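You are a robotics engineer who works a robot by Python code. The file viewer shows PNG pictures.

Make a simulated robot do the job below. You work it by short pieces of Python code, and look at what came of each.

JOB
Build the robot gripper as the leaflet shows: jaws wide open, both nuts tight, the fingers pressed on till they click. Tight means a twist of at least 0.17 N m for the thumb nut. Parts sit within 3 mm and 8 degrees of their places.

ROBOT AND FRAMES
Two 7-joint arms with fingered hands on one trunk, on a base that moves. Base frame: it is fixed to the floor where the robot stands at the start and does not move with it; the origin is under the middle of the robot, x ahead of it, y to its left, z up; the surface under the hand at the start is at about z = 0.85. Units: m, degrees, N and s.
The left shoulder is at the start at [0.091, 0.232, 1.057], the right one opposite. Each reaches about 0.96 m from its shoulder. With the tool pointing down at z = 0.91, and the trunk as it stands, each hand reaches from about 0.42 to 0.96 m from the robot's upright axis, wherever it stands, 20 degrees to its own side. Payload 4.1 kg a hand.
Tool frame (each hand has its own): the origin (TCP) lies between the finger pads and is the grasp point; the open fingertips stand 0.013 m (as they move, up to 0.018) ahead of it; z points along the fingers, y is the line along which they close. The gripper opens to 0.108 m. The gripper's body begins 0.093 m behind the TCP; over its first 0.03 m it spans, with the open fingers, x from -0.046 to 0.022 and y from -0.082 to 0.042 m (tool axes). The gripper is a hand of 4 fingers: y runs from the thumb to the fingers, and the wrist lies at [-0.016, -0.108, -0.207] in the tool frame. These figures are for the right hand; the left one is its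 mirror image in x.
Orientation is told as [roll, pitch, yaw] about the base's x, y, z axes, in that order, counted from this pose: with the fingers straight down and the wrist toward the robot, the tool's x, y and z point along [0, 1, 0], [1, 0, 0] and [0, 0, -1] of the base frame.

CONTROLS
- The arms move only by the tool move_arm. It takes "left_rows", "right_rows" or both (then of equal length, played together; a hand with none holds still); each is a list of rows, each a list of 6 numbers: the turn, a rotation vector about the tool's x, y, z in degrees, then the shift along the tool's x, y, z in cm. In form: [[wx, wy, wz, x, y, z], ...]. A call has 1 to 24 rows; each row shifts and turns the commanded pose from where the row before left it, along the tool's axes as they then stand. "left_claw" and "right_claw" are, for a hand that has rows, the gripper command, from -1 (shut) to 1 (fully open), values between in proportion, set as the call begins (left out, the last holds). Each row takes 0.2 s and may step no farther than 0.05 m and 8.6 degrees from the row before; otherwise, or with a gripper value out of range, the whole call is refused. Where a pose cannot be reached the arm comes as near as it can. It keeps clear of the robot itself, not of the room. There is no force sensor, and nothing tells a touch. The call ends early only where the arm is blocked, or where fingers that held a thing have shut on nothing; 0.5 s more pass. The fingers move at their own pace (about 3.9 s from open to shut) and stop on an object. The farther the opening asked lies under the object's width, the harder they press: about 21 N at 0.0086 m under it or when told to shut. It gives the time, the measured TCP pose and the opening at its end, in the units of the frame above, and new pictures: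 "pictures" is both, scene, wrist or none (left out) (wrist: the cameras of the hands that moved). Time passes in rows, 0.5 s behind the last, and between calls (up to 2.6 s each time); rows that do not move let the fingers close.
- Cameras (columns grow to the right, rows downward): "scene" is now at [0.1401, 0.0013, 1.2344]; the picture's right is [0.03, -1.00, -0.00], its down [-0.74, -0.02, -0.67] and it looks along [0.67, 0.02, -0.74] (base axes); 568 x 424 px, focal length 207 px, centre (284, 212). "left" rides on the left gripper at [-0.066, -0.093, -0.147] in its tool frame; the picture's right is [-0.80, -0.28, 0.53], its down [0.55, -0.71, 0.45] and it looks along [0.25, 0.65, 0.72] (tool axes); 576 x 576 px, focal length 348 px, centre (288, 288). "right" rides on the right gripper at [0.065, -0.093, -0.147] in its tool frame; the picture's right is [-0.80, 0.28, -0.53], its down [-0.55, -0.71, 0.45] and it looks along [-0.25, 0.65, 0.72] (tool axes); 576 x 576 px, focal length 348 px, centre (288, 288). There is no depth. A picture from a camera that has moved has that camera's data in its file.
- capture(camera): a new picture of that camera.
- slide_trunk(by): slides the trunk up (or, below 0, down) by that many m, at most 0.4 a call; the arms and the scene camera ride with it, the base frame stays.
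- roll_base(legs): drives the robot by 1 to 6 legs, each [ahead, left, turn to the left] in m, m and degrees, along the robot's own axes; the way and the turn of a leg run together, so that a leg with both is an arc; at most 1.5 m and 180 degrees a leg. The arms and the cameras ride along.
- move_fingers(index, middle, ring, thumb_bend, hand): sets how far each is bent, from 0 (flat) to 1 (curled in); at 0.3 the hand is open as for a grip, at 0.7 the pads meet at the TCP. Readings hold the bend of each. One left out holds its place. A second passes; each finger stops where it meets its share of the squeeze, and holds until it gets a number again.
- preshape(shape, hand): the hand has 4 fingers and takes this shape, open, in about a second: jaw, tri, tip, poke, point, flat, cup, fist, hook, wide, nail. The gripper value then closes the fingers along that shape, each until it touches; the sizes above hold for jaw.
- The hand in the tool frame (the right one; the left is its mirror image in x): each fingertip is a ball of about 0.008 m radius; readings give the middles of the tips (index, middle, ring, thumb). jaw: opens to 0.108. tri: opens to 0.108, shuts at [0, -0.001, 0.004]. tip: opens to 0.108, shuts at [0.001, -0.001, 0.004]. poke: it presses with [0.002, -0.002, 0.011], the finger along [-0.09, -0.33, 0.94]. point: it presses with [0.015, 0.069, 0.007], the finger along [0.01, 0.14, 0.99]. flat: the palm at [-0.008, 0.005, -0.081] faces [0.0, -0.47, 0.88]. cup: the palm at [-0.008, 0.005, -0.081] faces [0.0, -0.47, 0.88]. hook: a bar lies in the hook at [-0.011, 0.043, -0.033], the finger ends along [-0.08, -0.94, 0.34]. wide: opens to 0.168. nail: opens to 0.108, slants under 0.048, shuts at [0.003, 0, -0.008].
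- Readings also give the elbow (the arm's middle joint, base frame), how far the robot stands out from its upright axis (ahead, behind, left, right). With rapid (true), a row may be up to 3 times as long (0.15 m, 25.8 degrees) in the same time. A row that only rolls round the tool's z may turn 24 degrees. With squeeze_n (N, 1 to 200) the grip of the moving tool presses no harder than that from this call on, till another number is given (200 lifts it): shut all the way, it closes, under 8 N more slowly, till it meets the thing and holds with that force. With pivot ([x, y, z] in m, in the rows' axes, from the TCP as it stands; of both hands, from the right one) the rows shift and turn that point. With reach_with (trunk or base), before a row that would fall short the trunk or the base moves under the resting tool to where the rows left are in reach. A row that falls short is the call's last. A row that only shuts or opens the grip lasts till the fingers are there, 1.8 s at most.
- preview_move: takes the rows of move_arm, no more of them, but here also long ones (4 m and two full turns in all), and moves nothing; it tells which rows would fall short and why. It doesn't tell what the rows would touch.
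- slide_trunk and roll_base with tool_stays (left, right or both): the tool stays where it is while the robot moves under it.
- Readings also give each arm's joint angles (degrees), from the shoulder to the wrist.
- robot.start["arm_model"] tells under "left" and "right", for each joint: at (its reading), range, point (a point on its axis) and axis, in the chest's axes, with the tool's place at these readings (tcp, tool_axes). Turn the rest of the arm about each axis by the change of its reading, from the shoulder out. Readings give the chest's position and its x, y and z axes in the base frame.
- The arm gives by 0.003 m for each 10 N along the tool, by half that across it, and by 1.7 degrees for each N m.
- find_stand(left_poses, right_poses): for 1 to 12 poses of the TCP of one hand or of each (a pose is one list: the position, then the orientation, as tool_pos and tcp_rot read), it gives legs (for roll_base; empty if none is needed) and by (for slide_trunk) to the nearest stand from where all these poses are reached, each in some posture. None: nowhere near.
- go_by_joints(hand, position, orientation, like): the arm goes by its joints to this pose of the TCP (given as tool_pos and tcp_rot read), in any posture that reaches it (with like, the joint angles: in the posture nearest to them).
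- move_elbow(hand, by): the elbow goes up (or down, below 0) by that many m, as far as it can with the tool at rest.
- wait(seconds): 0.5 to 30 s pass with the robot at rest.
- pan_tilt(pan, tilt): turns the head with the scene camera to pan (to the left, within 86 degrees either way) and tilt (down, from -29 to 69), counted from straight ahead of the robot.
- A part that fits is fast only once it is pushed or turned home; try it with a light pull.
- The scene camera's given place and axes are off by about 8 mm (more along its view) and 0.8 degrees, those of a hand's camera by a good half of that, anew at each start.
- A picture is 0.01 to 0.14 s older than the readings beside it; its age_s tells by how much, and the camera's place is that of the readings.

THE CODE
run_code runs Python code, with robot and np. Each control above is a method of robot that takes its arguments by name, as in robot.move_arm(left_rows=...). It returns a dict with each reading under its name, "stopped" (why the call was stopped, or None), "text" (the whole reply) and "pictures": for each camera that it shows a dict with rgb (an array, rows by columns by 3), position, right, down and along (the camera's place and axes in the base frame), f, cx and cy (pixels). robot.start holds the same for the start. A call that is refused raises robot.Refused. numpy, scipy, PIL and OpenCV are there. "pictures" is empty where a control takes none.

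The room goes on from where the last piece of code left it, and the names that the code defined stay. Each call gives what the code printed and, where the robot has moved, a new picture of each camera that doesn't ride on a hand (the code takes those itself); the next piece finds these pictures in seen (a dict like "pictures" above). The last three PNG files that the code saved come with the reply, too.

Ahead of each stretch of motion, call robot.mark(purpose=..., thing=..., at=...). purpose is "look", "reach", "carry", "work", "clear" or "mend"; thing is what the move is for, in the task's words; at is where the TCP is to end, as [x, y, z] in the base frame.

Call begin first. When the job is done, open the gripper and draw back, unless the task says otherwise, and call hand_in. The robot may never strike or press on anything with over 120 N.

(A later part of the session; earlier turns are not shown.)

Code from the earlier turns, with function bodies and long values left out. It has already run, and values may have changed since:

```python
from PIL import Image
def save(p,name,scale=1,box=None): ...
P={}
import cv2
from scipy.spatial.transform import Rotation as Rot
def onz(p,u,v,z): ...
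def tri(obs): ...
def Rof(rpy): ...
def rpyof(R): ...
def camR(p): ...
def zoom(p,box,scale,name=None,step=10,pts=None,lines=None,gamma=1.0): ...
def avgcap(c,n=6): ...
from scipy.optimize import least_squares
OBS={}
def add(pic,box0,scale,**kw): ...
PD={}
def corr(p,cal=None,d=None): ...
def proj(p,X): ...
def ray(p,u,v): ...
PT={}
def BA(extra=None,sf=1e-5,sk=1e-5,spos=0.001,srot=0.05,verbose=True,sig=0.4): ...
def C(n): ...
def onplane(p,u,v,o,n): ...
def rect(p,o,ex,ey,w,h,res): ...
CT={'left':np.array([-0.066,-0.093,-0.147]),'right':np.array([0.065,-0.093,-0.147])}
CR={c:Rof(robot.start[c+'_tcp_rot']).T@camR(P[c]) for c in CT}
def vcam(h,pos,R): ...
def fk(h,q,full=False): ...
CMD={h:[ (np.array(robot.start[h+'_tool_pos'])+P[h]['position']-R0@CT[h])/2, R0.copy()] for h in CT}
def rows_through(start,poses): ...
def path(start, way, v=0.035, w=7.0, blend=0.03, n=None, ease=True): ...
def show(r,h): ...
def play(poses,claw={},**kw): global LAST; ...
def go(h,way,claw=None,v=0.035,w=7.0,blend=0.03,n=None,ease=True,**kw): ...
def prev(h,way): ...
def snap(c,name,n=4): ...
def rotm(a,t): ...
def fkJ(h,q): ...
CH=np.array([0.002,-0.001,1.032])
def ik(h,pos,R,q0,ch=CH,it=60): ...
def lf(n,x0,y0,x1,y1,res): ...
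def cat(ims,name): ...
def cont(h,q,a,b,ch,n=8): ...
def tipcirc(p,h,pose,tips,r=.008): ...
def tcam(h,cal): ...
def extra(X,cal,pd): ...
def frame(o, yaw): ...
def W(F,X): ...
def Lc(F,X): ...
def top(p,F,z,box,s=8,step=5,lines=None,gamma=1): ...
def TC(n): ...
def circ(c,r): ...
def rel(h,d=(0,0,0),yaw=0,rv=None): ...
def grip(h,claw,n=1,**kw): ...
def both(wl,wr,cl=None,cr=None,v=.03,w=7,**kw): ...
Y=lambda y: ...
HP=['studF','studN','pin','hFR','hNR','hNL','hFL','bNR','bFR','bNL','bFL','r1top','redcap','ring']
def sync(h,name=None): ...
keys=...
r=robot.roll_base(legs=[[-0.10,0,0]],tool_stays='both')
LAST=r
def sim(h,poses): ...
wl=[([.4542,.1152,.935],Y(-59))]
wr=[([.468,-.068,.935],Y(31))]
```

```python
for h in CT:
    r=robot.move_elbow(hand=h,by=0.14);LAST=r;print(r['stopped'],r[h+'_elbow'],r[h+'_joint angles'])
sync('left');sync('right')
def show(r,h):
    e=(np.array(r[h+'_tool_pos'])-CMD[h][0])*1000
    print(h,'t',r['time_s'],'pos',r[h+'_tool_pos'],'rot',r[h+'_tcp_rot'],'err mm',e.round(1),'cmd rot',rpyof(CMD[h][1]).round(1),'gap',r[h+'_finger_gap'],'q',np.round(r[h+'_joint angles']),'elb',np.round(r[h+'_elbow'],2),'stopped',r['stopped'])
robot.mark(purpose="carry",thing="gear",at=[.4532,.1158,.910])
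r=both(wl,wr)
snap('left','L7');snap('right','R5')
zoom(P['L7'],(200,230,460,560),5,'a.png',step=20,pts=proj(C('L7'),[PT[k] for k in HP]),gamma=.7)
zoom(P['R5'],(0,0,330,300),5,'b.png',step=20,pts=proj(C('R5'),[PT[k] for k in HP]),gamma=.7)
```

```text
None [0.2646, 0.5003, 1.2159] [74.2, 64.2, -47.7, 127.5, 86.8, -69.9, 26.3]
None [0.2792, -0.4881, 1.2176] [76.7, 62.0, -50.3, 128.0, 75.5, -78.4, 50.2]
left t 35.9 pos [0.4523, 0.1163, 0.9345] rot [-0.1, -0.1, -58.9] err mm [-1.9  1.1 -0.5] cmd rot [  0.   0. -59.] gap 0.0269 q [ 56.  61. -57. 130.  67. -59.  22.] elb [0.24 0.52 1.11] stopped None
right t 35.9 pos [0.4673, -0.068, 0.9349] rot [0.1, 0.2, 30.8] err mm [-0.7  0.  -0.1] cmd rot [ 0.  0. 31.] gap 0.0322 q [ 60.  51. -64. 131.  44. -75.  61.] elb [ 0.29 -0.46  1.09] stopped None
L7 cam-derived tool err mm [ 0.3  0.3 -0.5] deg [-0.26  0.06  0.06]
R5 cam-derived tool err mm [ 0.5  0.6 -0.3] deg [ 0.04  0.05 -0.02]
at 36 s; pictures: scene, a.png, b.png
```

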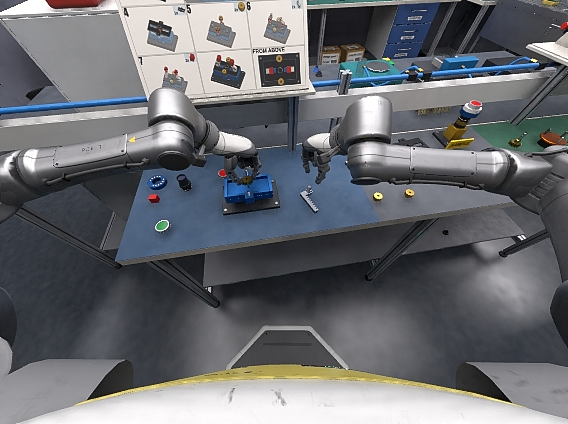

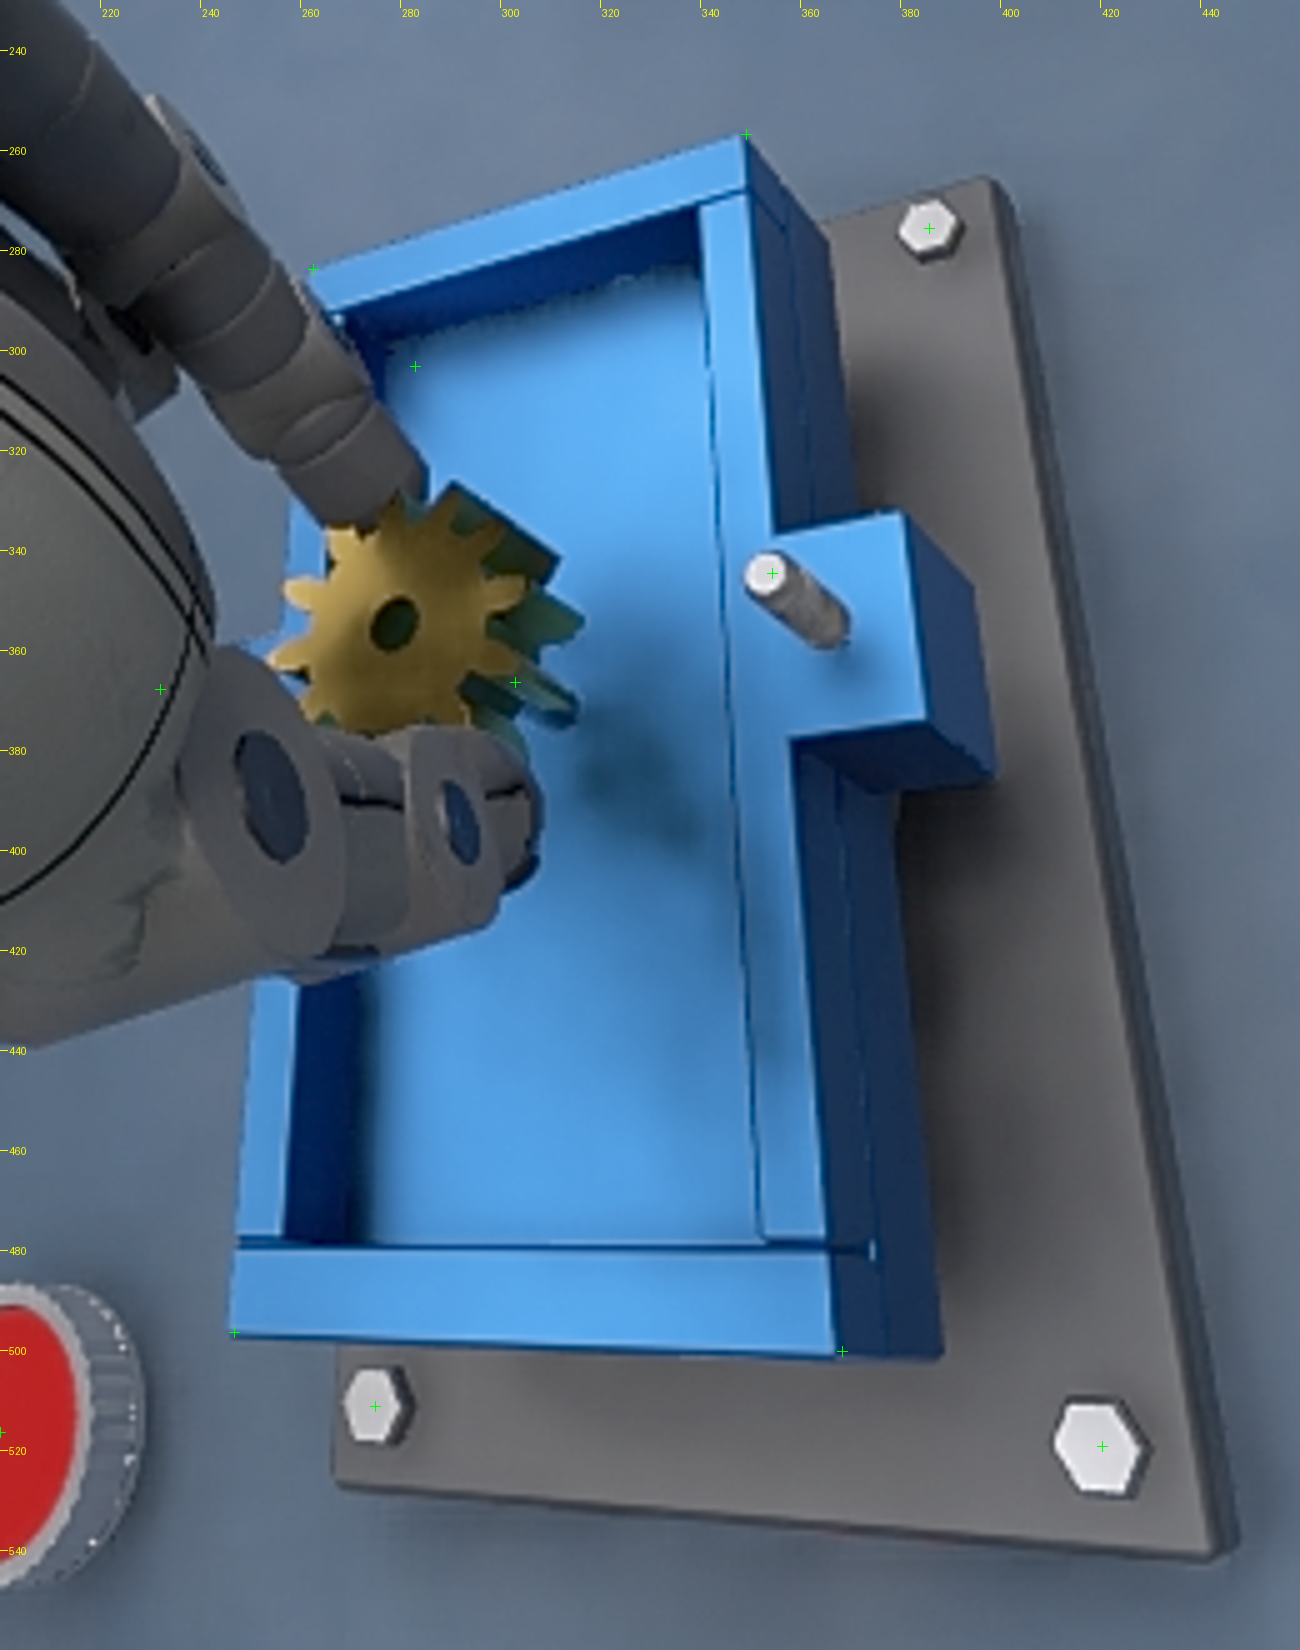

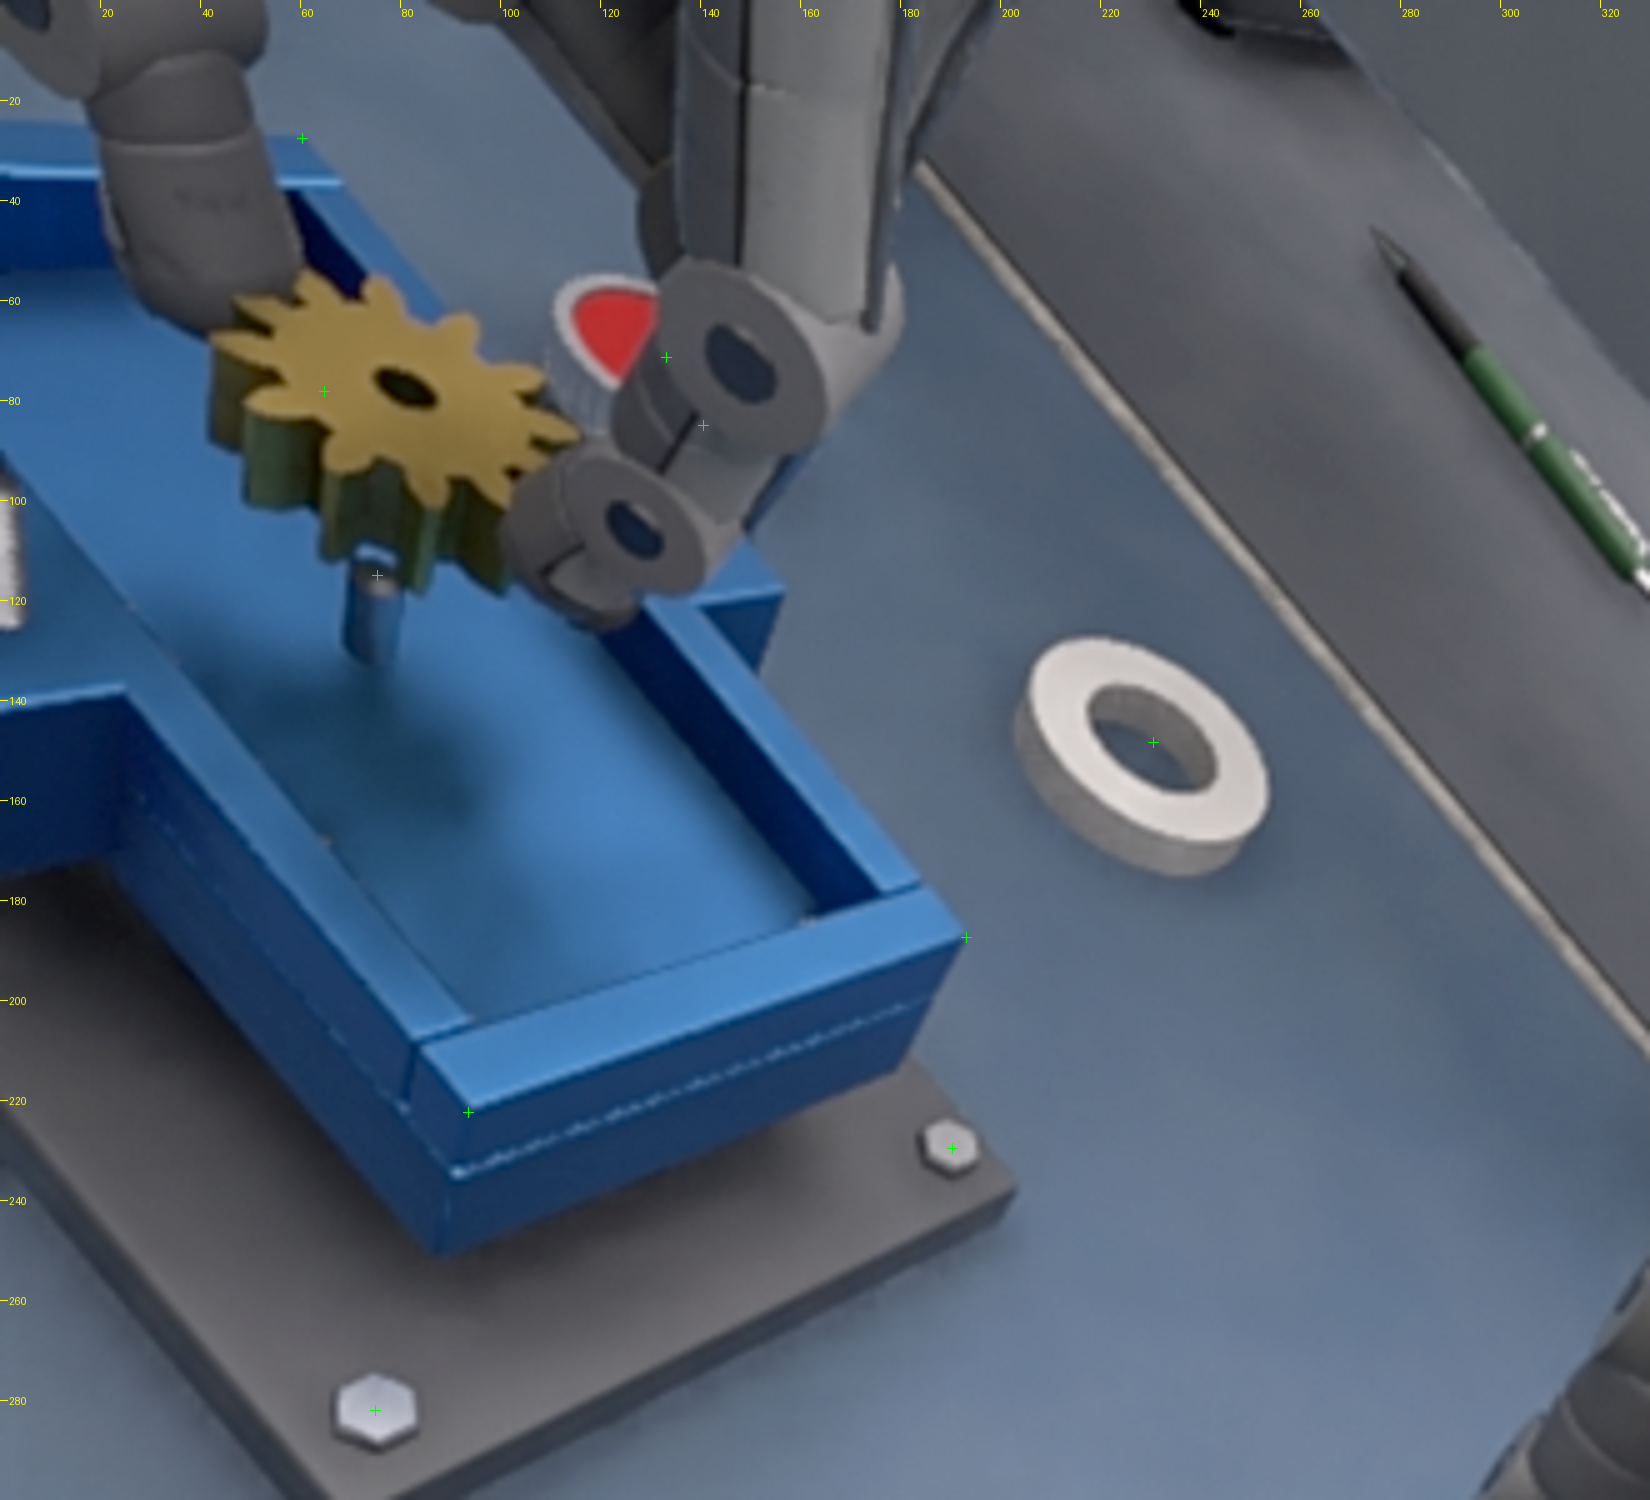

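```python
add('L7',(200,230),5,studN=(766,573),hNR=(744,133),hNL=(836,1357),hFL=(228,1335),bNR=(928,227),bNL=(1098,1448),bFL=(372,1406))
add('R5',(0,0),5,hFR=(965,932),hNR=(469,1107),bNR=(376,1407),bFR=(951,1146),ring=(1151,739),pin=(376,572))
BA(extra,spos=.001,srot=.12,verbose=False)
hc=np.mean([PT[k] for k in ['hFR','hNR','hNL','hFL']],0);d=PT['hFL']-PT['hFR']+PT['hNL']-PT['hNR']+PT['bFL']-PT['bFR']+PT['bNL']-PT['bNR']
PSI=np.degrees(np.arctan2(d[1],d[0]))-90
H=frame([*((PT['pin']+PT['studF']+PT['studN']+hc)/4)[:2],hc[2]],PSI);print(H[0],PSI)
for k in HP: print(k,Lc(H,PT[k]).round(1))
X,res=tri([(C('L7'),200+394/5,230+625/5),(C('R5'),406/5,388/5)]);g=Lc(H,X);print('gear top centre',g,res)
cat([top(C(n),H,g[2],(-24,-24,24,24),18,gamma=.7,lines=[circ([0,0],2.5),circ([0,0],17.5)]) for n in ['L7','R5']],'a.png')
```

```text
cost 62.00020744794204 269
scene [ 0.1  -0.58 -0.17] [-5.7 -4.7 13.9] [0. 0.] sd [0.13 0.13 0.11] [1.2 1.1 1.2] [0. 0.]
left [-0.27  0.09 -0.02] [ 4.5  0.1 -7.2] [-0. -0.] sd [0.11 0.11 0.1 ] [0.6 0.6 1. ] [0. 0.]
right [-0.08  0.21 -0.31] [ 1.5 -0.3  8.8] [-0. -0.] sd [0.13 0.13 0.11] [0.7 0.6 1.1] [0. 0.]
[0.4532 0.1158 0.9101] 9.873687470193076
studF [ 0.  40.1 16.5]
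studN [ -0.1 -40.   16.8]
pin [ 0.   0.1 -1.3]
hFR [67.4 34.   0.1]
hNR [ 67.4 -34.5  -0.3]
hNL [-67.4 -34.6   0.1]
hFL [-67.4  34.1   0.1]
bNR [ 74.8 -44.8 -44.9]
bFR [ 75.2  45.1 -44.8]
bNL [-75.  -44.9 -44.8]
bFL [-75.   45.2 -44.8]
r1top [180.4 -14.2 -26.9]
redcap [-80.7 110.3 -45.8]
ring [ 14.7 152.3 -50. ]
gear top centre [-0.391   1.1927 22.7167] [array([-0.1, -0. ]), array([-0.1,  0.1])]
at 36 s; pictures: a.png
```

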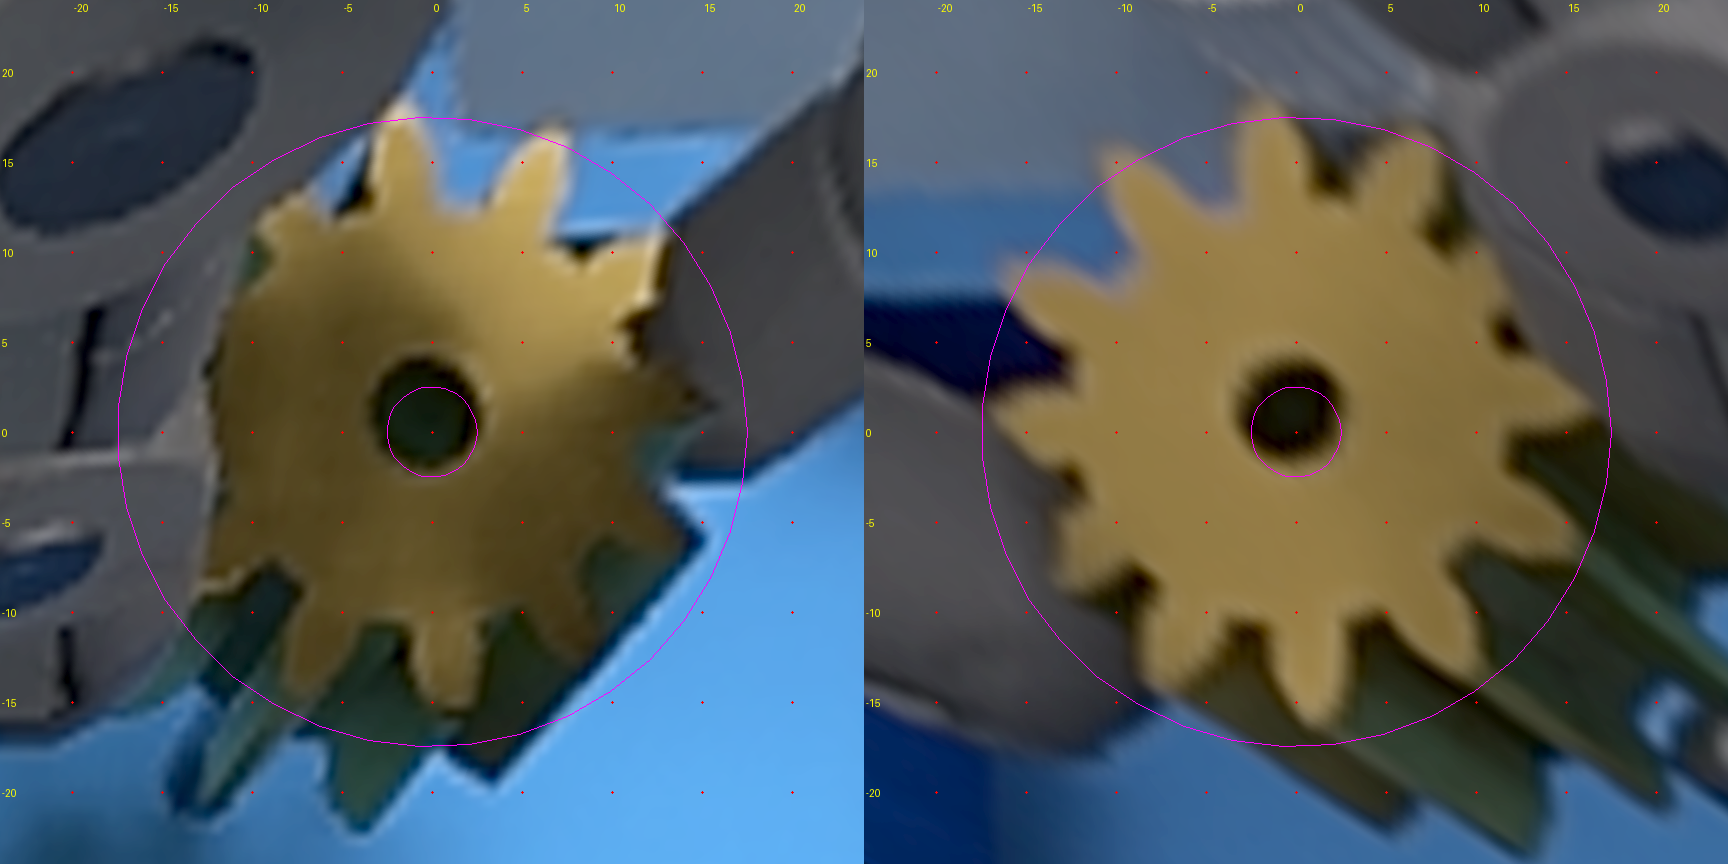

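```python
def relH(h,d,yaw=0,rv=None): return rel(h,H[1]@np.array(d,float),yaw,None if rv is None else H[1]@np.array(rv,float))
def gray(a): return cv2.cvtColor(a,cv2.COLOR_RGB2GRAY).astype(np.float32)
def track(new,ref,keys=None,hw=5,sr=4,thr=.85,use=None):
    # carry the landmarks of picture ref over to picture new, by matching patches rectified to the level plane
    out={}
    for (pic,k),uv in list(OBS.items()):
        if pic!=ref or k not in PT or (keys and k not in keys): continue
        F=frame(onz(C(ref),*uv,PT[k][2]),0);u=proj(C(new),F[0])
        if u.min()<8 or u.max()>568: continue
        a=np.array(top(C(ref),F,0,(-hw,-hw,hw,hw),5,step=1000)) if 0 else rect(C(ref),W(F,[-hw,hw,0]),F[1][:,0],-F[1][:,1],2*hw/1000+1e-7,2*hw/1000+1e-7,.0002)
        b=rect(C(new),W(F,[-hw-sr,hw+sr,0]),F[1][:,0],-F[1][:,1],2*(hw+sr)/1000+1e-7,2*(hw+sr)/1000+1e-7,.0002)
        m=cv2.matchTemplate(b,a,cv2.TM_CCOEFF_NORMED);_,mx,_,(i,j)=cv2.minMaxLoc(m)
        if mx<thr or min(i,j)==0 or max(i,j)==m.shape[0]-1: continue
        di=.5*(m[j,i-1]-m[j,i+1])/(m[j,i-1]-2*mx+m[j,i+1]);dj=.5*(m[j-1,i]-m[j+1,i])/(m[j-1,i]-2*mx+m[j+1,i])
        out[k]=tuple(proj(C(new),W(F,[(i+di)*.2-sr,sr-(j+dj)*.2,0])))
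    return out
def loc(n,obs=None,spos=.001,srot=.15):
    if obs is None: obs={k:uv for (pic,k),uv in OBS.items() if pic==n and k in PT}
    ks=list(obs)
    if not ks: print(n,'no landmarks');return
    X=np.array([PT[k] for k in ks]);uv=np.array([obs[k] for k in ks])
    f=lambda d:np.r_[((proj(corr(P[n],None,d),X)-uv)/.3).ravel(),d/np.r_[[np.radians(srot)]*3,[spos]*3]]
    s=least_squares(f,np.zeros(6),x_scale=.001,loss='soft_l1',f_scale=2);PD[n]=s.x
    print(n,'loc',np.degrees(s.x[:3]).round(2),(s.x[3:]*1000).round(1),{k:round(float(np.linalg.norm(proj(C(n),PT[k])-obs[k])),1) for k in ks})
FIX=['studF','studN','hFR','hNR','hNL','hFL','bNR','bFR','bNL','bFL']
def dark(n,uv,r=7):
    a=gray(P[n]['rgb']);u,v=uv
    for i in range(3):
        yy,xx=np.mgrid[int(v)-r:int(v)+r+1,int(u)-r:int(u)+r+1];b=a[yy,xx];t=(b.min()+np.median(b))/2
        w=np.clip((t-b)/(t-b.min())*2+.5,0,1)*((xx+.5-u)**2+(yy+.5-v)**2<r*r);u=(w*(xx+.5)).sum()/w.sum();v=(w*(yy+.5)).sum()/w.sum()
    return u,v
r=go('left',[relH('left',(.4,-1.2,-12),yaw=-.5)],v=.008)
snap('left','L8');snap('right','R6')
loc('L8',track('L8','L7',FIX));loc('R6',track('R6','R5',FIX))
X0=W(H,[0,0,10.7]);o=[(C(n),*dark(n,proj(C(n),X0),8)) for n in('L8','R6')];X,res=tri(o);g=Lc(H,X);print(g,res)
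cat([top(C(n),H,g[2],(-24,-24,24,24),14,gamma=.7,lines=[circ([0,0],2.5),circ([0,0],17.5)]) for n in ['L8','R6']],'a.png')
```

```text
left t 37.8 pos [0.452, 0.114, 0.9227] rot [-0.1, -0.1, -59.4] err mm [-1.1 -0.6 -0.3] cmd rot [  0.    0.  -59.5] gap 0.0266 q [ 55.  60. -57. 130.  66. -59.  21.] elb [0.24 0.52 1.1 ] stopped None
L8 cam-derived tool err mm [-0.6 -1.4 -0.5] deg [-0.17  0.23  0.13]
R6 cam-derived tool err mm [1.  0.6 0.2] deg [ 0.04  0.01 -0.03]
L8 loc [-0.02 -0.11  0.01] [ 1.  -0.7 -0.5] {'studN': 0.1, 'hNR': 0.1, 'hNL': 0.2, 'hFL': 0.1, 'bNR': 0.1, 'bNL': 0.2, 'bFL': 0.1}
R6 loc [-0.   -0.01 -0.07] [-0.2 -0.4 -0.1] {'hFR': 0.2, 'hNR': 0.0, 'bNR': 0.1, 'bFR': 0.2}
[ 2.3305  0.1269 10.8664] [array([-0.1, -0. ]), array([-0.1,  0.1])]
at 38 s; pictures: scene, a.png
```

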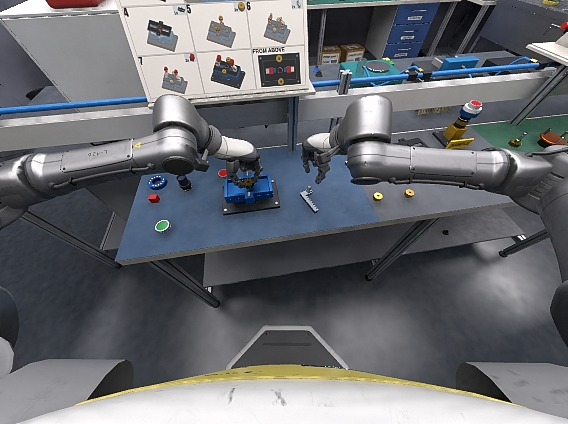

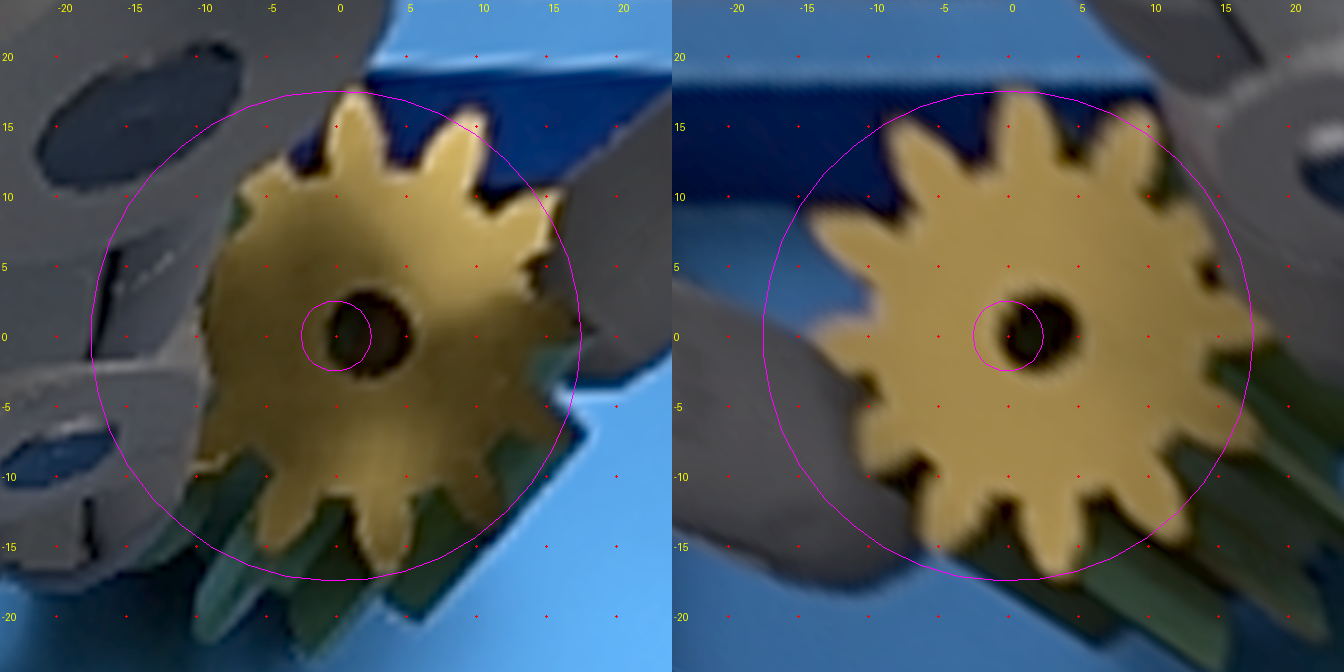

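```python
def meas_gear(z):
    snap('left','L8');snap('right','R6')
    loc('L8',track('L8','L7',FIX));loc('R6',track('R6','R5',FIX))
    u=dark('L8',(278.8,355),8);X0=onz(C('L8'),*u,H[0][2]+z/1000)
    o=[(C('L8'),*u),(C('R6'),*dark('R6',proj(C('R6'),X0),8))];X,res=tri(o);g=Lc(H,X);print(u,g,res);return g
g=meas_gear(10.8)
```

```text
L8 cam-derived tool err mm [-0.6 -1.4 -0.5] deg [-0.17  0.23  0.13]
R6 cam-derived tool err mm [1.  0.6 0.2] deg [ 0.04  0.01 -0.03]
L8 loc [-0.02 -0.11  0.02] [ 1.  -0.7 -0.4] {'studN': 0.1, 'hNR': 0.1, 'hNL': 0.2, 'hFL': 0.1, 'bNR': 0.1, 'bNL': 0.2, 'bFL': 0.1}
R6 loc [-0.   -0.01 -0.07] [-0.2 -0.4 -0.1] {'hFR': 0.1, 'hNR': 0.0, 'bNR': 0.1, 'bFR': 0.2}
(np.float64(279.0584929015571), np.float64(355.0508319433763)) [ 2.3454  0.1226 10.8752] [array([-0.1, -0. ]), array([-0.1,  0.1])]
at 38 s; pictures: none, as the robot has not moved
```

```python
print(Lc(H,C('R6')['position'])-Lc(H,C('R5')['position']),Lc(H,C('L8')['position'])-Lc(H,C('L7')['position']))
r=go('left',[relH('left',(-2.3,-.1,-.7))])
g=meas_gear(10.2)
```

```text
[0.0875 0.373  0.2867] [  2.0533  -0.3083 -11.4742]
left t 38.5 pos [0.4499, 0.116, 0.9222] rot [-0.1, -0.1, -59.4] err mm [-2.7 -0.8 -0.1] cmd rot [  0.    0.  -59.5] gap 0.0263 q [ 55.  61. -57. 130.  66. -58.  21.] elb [0.24 0.52 1.1 ] stopped None
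L8 cam-derived tool err mm [-0.6 -2.4  0.6] deg [-0.2   0.04  0.05]
R6 cam-derived tool err mm [0.9 0.7 0.2] deg [ 0.04  0.01 -0.02]
L8 loc [0.03 0.04 0.13] [ 0.8  0.4 -0.4] {'studN': 0.1, 'hNR': 0.1, 'hNL': 0.1, 'hFL': 0.1, 'bNR': 0.1, 'bNL': 0.2, 'bFL': 0.0}
R6 loc [-0.01 -0.01 -0.06] [-0.3 -0.4  0.1] {'hFR': 0.1, 'hNR': 0.0, 'bNR': 0.1, 'bFR': 0.2}
(np.float64(278.8372940608416), np.float64(354.5253733075215)) [-0.0414 -0.303  10.8939] [array([-0., -0.]), array([-0.,  0.])]
at 38 s; pictures: scene
```

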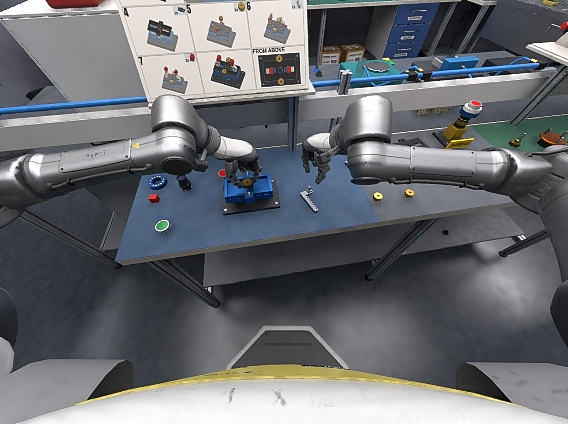

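```python
g=meas_gear(10.2)
```

```text
L8 cam-derived tool err mm [-0.6 -2.4  0.6] deg [-0.2   0.04  0.05]
R6 cam-derived tool err mm [0.9 0.7 0.2] deg [ 0.04  0.01 -0.02]
L8 loc [0.03 0.03 0.13] [ 0.8  0.4 -0.4] {'studN': 0.1, 'hNR': 0.1, 'hNL': 0.1, 'hFL': 0.1, 'bNR': 0.1, 'bNL': 0.2, 'bFL': 0.0}
R6 loc [-0.02 -0.01 -0.05] [-0.3 -0.3 -0.1] {'hFR': 0.2, 'hNR': 0.0, 'bNR': 0.1, 'bFR': 0.3}
(np.float64(278.83945610729796), np.float64(354.53203506102534)) [-0.0252 -0.2956 10.8436] [array([0., 0.]), array([ 0., -0.])]
at 38 s; pictures: none, as the robot has not moved
```

```python
r=go('left',[relH('left',(0,.3,-5.5))],v=.003,ease=False)
g=meas_gear(5.4)
```

```text
left t 39.4 pos [0.4512, 0.1156, 0.9172] rot [-0.1, -0.1, -59.4] err mm [-1.7 -1.3  0.4] cmd rot [  0.    0.  -59.5] gap 0.0274 q [ 54.  60. -58. 130.  65. -58.  21.] elb [0.24 0.52 1.1 ] stopped None
L8 cam-derived tool err mm [-0.6 -1.9 -1.7] deg [-0.21  0.07  0.13]
R6 cam-derived tool err mm [1.  0.6 0.2] deg [ 0.04  0.02 -0.03]
L8 loc [ 0.   -0.06  0.02] [ 0.9 -0.5  0.9] {'studN': 0.1, 'hNR': 0.1, 'hNL': 0.2, 'hFL': 0.1, 'bNR': 0.1, 'bNL': 0.2, 'bFL': 0.1}
R6 loc [-0.02 -0.01 -0.04] [-0.2 -0.3 -0.1] {'hFR': 0.1, 'hNR': 0.0, 'bNR': 0.1, 'bFR': 0.2}
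(np.float64(278.8912393857574), np.float64(354.5360804721204)) [0.452  0.0003 4.9037] [array([-0.1, -0. ]), array([-0.1,  0. ])]
at 39 s; pictures: scene
```

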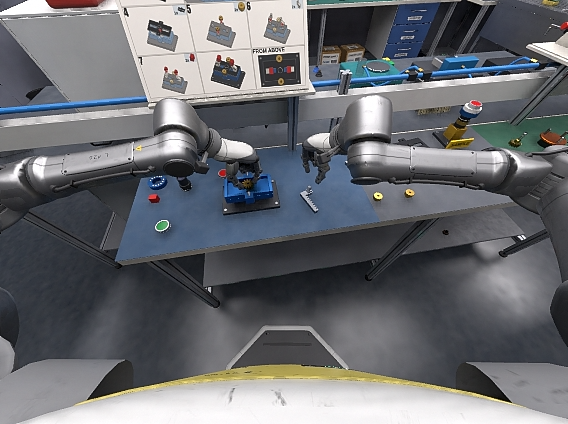

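```python
r=go('left',[relH('left',(-.5,0,-5.3))],v=.003,ease=False)
g=meas_gear(-.4)
if g[2]<0.6:
    robot.mark(purpose="clear",thing="gear",at=[.485,.315,.95])
    r=grip('left',-0.2)
    g=meas_gear(-.6)
cat([zoom(P['L8'],(220,280,380,440),5,gamma=.7),zoom(P['R6'],(0,40,160,200),5,gamma=.7)],'a.png')
kp=W(H,[[0,0,0],[0,-50,0],[0,50,20],[-68,-34,0],[-68,34,0],[68,-34,0],[37,0,75],[-37,0,75],[75,-45,-45],[-75,-45,-45],[-75,45,-45]])
for pos,rpy in [([.485,.315,.95],[0,0,-42]),([.485,.315,.95],[0,0,-50]),([.495,.31,.96],[0,-8,-45]),([.495,.31,.955],[-8,-5,-42])]:
    v=vcam('left',pos,Rof(rpy));print(v['position'],proj(v,kp).round().tolist())
```

```text
left t 40.3 pos [0.4511, 0.1163, 0.912] rot [-0.1, -0.1, -59.4] err mm [-1.7 -1.1  0.5] cmd rot [  0.    0.  -59.5] gap 0.0266 q [ 54.  60. -58. 129.  64. -58.  20.] elb [0.24 0.52 1.1 ] stopped None
L8 cam-derived tool err mm [-0.6 -2.1 -0.3] deg [-0.32  0.12  0.04]
R6 cam-derived tool err mm [0.9 0.5 0.2] deg [ 0.05  0.01 -0.03]
L8 loc [ 0.09 -0.02  0.09] [ 1.1 -0.4 -0.2] {'hNR': 0.2, 'hNL': 0.2, 'hFL': 0.2, 'bNR': 0.1, 'bNL': 0.3, 'bFL': 0.1}
R6 loc [-0.01 -0.   -0.06] [-0.2 -0.4 -0. ] {'hFR': 0.1, 'hNR': 0.0, 'bNR': 0.1, 'bFR': 0.2}
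(np.float64(276.8589724439841), np.float64(354.1804005022232)) [-0.3013  0.4611  0.6567] [array([0.6, 0. ]), array([ 0.5, -0.3])]
[0.3637 0.3283 1.0997] [[457.0, 122.0], [544.0, 100.0], [380.0, 120.0], [509.0, 191.0], [394.0, 207.0], [518.0, 41.0], [440.0, -23.0], [424.0, 60.0], [538.0, 83.0], [534.0, 242.0], [397.0, 250.0]]
[0.3668 0.345  1.0997] [[419.0, 125.0], [495.0, 98.0], [348.0, 129.0], [476.0, 180.0], [371.0, 206.0], [463.0, 51.0], [389.0, -3.0], [385.0, 66.0], [485.0, 88.0], [504.0, 226.0], [377.0, 249.0]]
[0.3605 0.3437 1.0945] [[468.0, 156.0], [552.0, 131.0], [393.0, 156.0], [525.0, 214.0], [410.0, 234.0], [521.0, 83.0], [443.0, 30.0], [432.0, 96.0], [544.0, 121.0], [555.0, 265.0], [415.0, 279.0]]
[0.3782 0.3482 1.104 ] [[470.0, 174.0], [552.0, 163.0], [398.0, 163.0], [521.0, 239.0], [408.0, 243.0], [526.0, 111.0], [467.0, 46.0], [453.0, 111.0], [539.0, 151.0], [539.0, 290.0], [404.0, 286.0]]
at 40 s; pictures: scene, a.png
```

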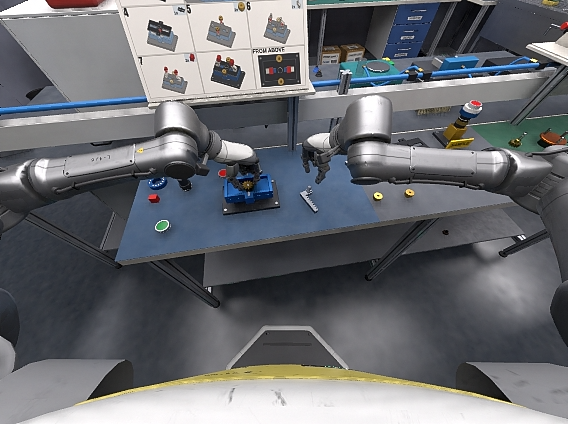

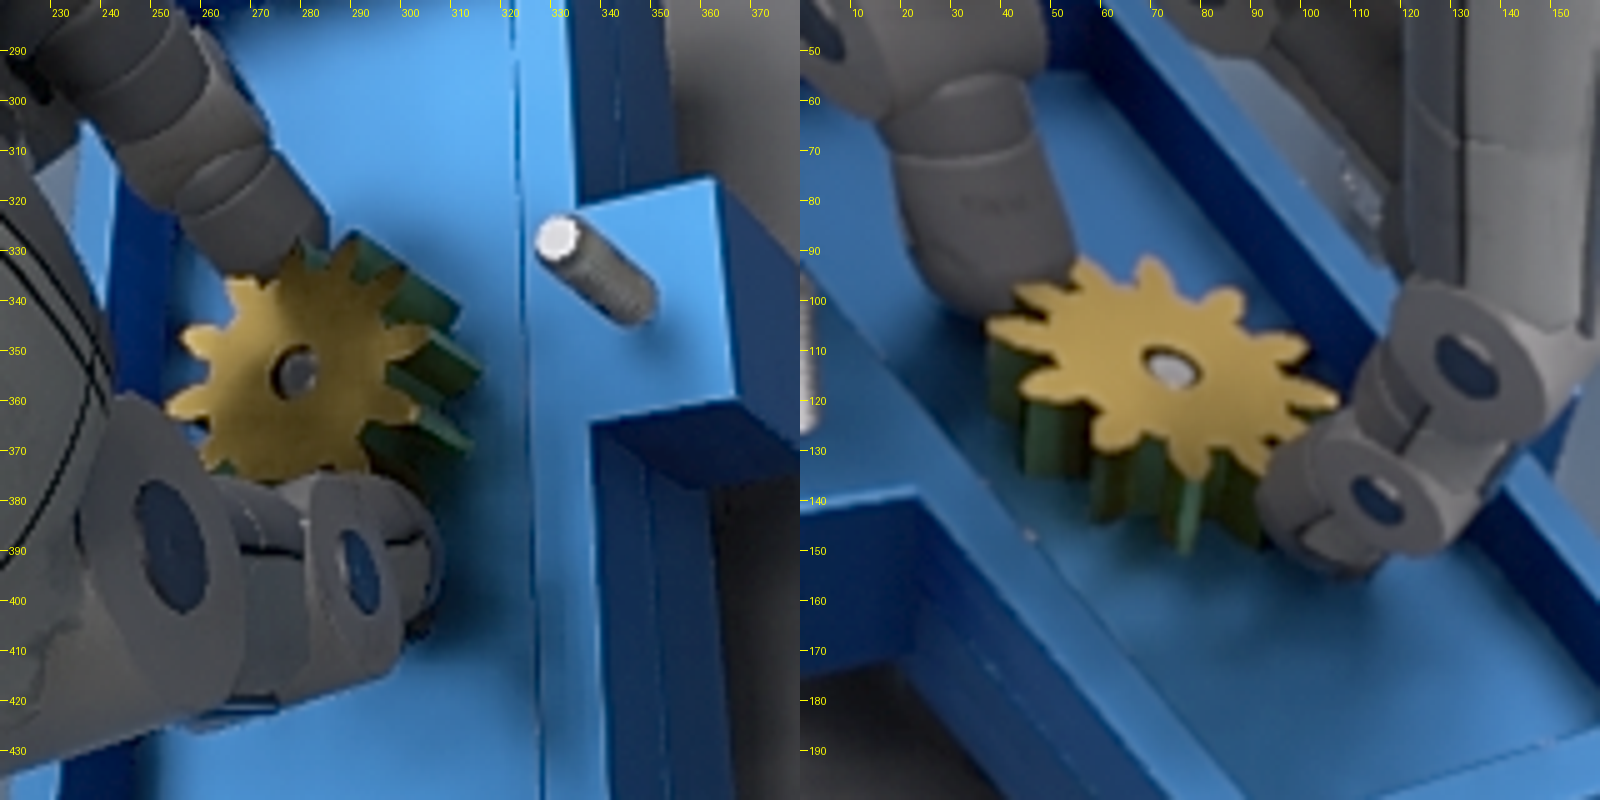

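```python
robot.mark(purpose="clear",thing="gear",at=[.495,.31,.958])
r=grip('left',-0.2)
pit=np.pi*2.5
RK=[(8,-8),(8,27.2),(-73.3,27.2),(-73.3,18)]
for k in range(7,-1,-1):
    c=-14.4-pit*k;RK+=[(c-2.9,18),(c-.9,12.5),(c+.9,12.5),(c+2.9,18)]
RK+=[(-8,18),(-8,-8),(8,-8)];RK=np.array(RK)
def sq(a,b,z,c=(0,0)): return np.array([(c[0]+a*i,c[1]+b*j,z) for i,j in[(1,1),(1,-1),(-1,-1),(-1,1),(1,1)]])
RM=[np.c_[RK,np.zeros(len(RK))],sq(4,4,21.3),sq(6.5,6.5,6)]
def ov(n,F,M): return [proj(C(n),W(F,m)) for m in M]
def ovtop(n,F,z,box,s,models,**kw):
    p=C(n);L=[]
    for Fm,M in models:
        for m in M: L.append(np.array([Lc(F,onz(p,*uv,F[0][2]+z/1000)) for uv in proj(p,W(Fm,m))]))
    return top(p,F,z,box,s,lines=L,**kw)
def vcat(ims,name):
    im=Image.new('RGB',(max(i.width for i in ims),sum(i.height for i in ims)));y=0
    for i in ims: im.paste(i,(0,y));y+=i.height
    im.save(name)
K1=frame([.47,-.0644,.8617],120.7)
vcat([ovtop(n,K1,0,(-85,-25,30,35),11,[(K1,RM)]) for n in['R6','L6']],'a.png')
```

```text
left t 41.9 pos [0.4512, 0.1165, 0.9122] rot [-0.1, -0.1, -59.4] err mm [-1.6 -0.9  0.7] cmd rot [  0.    0.  -59.5] gap 0.0432 q [ 54.  60. -58. 129.  64. -58.  20.] elb [0.24 0.52 1.1 ] stopped None
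tips [[-0.1, 28.7, 4.1], [9.7, -4.1, -51.8], [27.1, -7.9, -60.1], [2.0, -30.3, 3.5]] [0.53, 0.94, 0.95, 0.53]
at 42 s; pictures: scene, a.png
```

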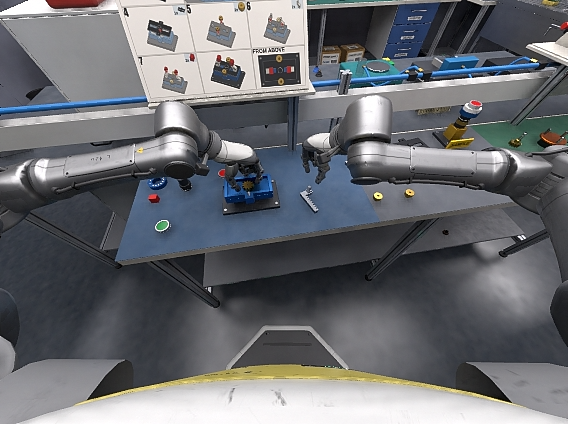

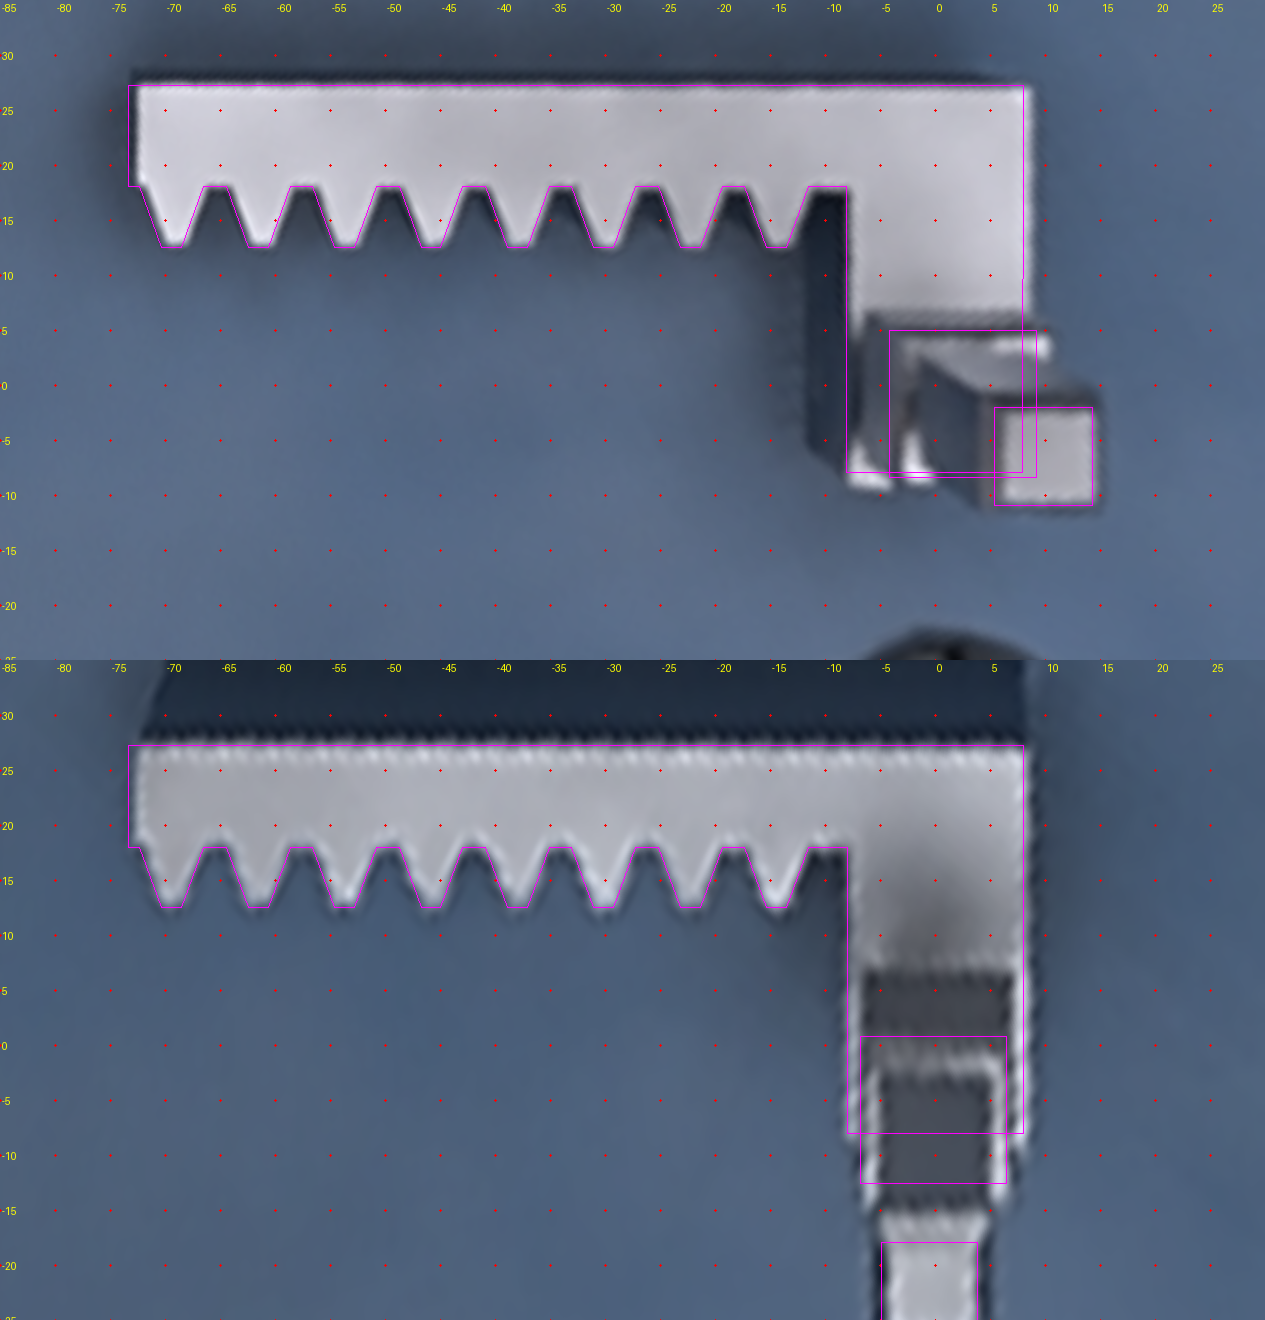

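```python
RK=[(8,-9.3),(8,27.2),(-72.8,27.2),(-72.8,18)]
for k in range(7,-1,-1):
    c=-14.6-pit*k;RK+=[(c-2.9,18),(c-.8,12.5),(c+.8,12.5),(c+2.9,18)]
RK+=[(-8,18),(-8,-9.3),(8,-9.3)];RK=np.array(RK)
RM=[np.c_[RK,np.zeros(len(RK))],sq(3.7,3.7,21.3),sq(6.6,6.6,7.3)]
K1=frame(W(K1,[.3,0,0]),120.7)
CMD['left'][0]+=np.array([-.0005,-.0018,0])
wl=[rel('left',(0,0,48)),([.495,.31,.96],Rof([-5,-6,-47]))];wr=[([K1[0][0]-.0005,K1[0][1],.905],Y(30.7)),([K1[0][0]-.0005,K1[0][1],.880],Y(30.7))]
a=prev('left',wl);b=prev('right',wr)
if 'every row' in a['text'] and 'every row' in b['text']:
    robot.mark(purpose="reach",thing="rack",at=[.4703,-.0642,.88])
    r=both(wl,wr)
```

```text
every row is in reach
left fingertips at the last pose, as now bent (base frame): [[0.514, 0.289, 0.958], [0.498, 0.328, 1.01], [0.508, 0.343, 1.016], [0.475, 0.334, 0.954]]
every row is in reach
right fingertips at the last pose, as now bent (base frame): [[0.491, -0.052, 0.876], [0.472, -0.075, 0.931], [0.477, -0.092, 0.94], [0.449, -0.079, 0.877]]
left t 45.0 pos [0.4936, 0.3116, 0.961] rot [-4.9, -6.0, -47.3] err mm [-1.4  1.6  1. ] cmd rot [ -5.  -6. -47.] gap 0.0432 q [ 46.  83. -46. 119.  96. -45.  -3.] elb [0.13 0.59 1.18] stopped None
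right t 45.0 pos [0.4702, -0.0636, 0.8814] rot [0.1, 0.2, 30.8] err mm [0.4 0.6 1.4] cmd rot [ 0.   0.  30.7] gap 0.0322 q [ 55.  48. -68. 127.  37. -72.  60.] elb [ 0.27 -0.46  1.06] stopped None
at 45 s; pictures: scene
```

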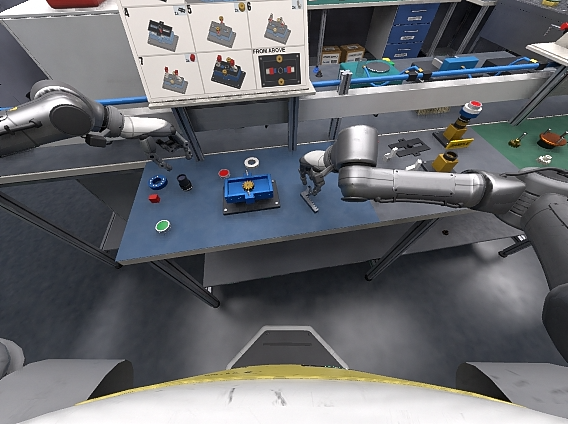

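```python
snap('left','L9');snap('right','R7')
zoom(P['L9'],(300,0,576,300),5,'a.png',step=20,pts=proj(C('L9'),[PT[k] for k in HP]),gamma=.7)
zoom(P['R7'],(0,0,400,500),3,'b.png',step=20,pts=proj(C('R7'),[PT[k] for k in HP]),lines=ov('R7',K1,RM),gamma=.7)
```

```text
L9 cam-derived tool err mm [1.4 0.9 0.2] deg [ 0.17 -0.12 -0.25]
R7 cam-derived tool err mm [1.7 0.9 2.6] deg [-0.    0.08  0.22]
at 45 s; pictures: a.png, b.png
```

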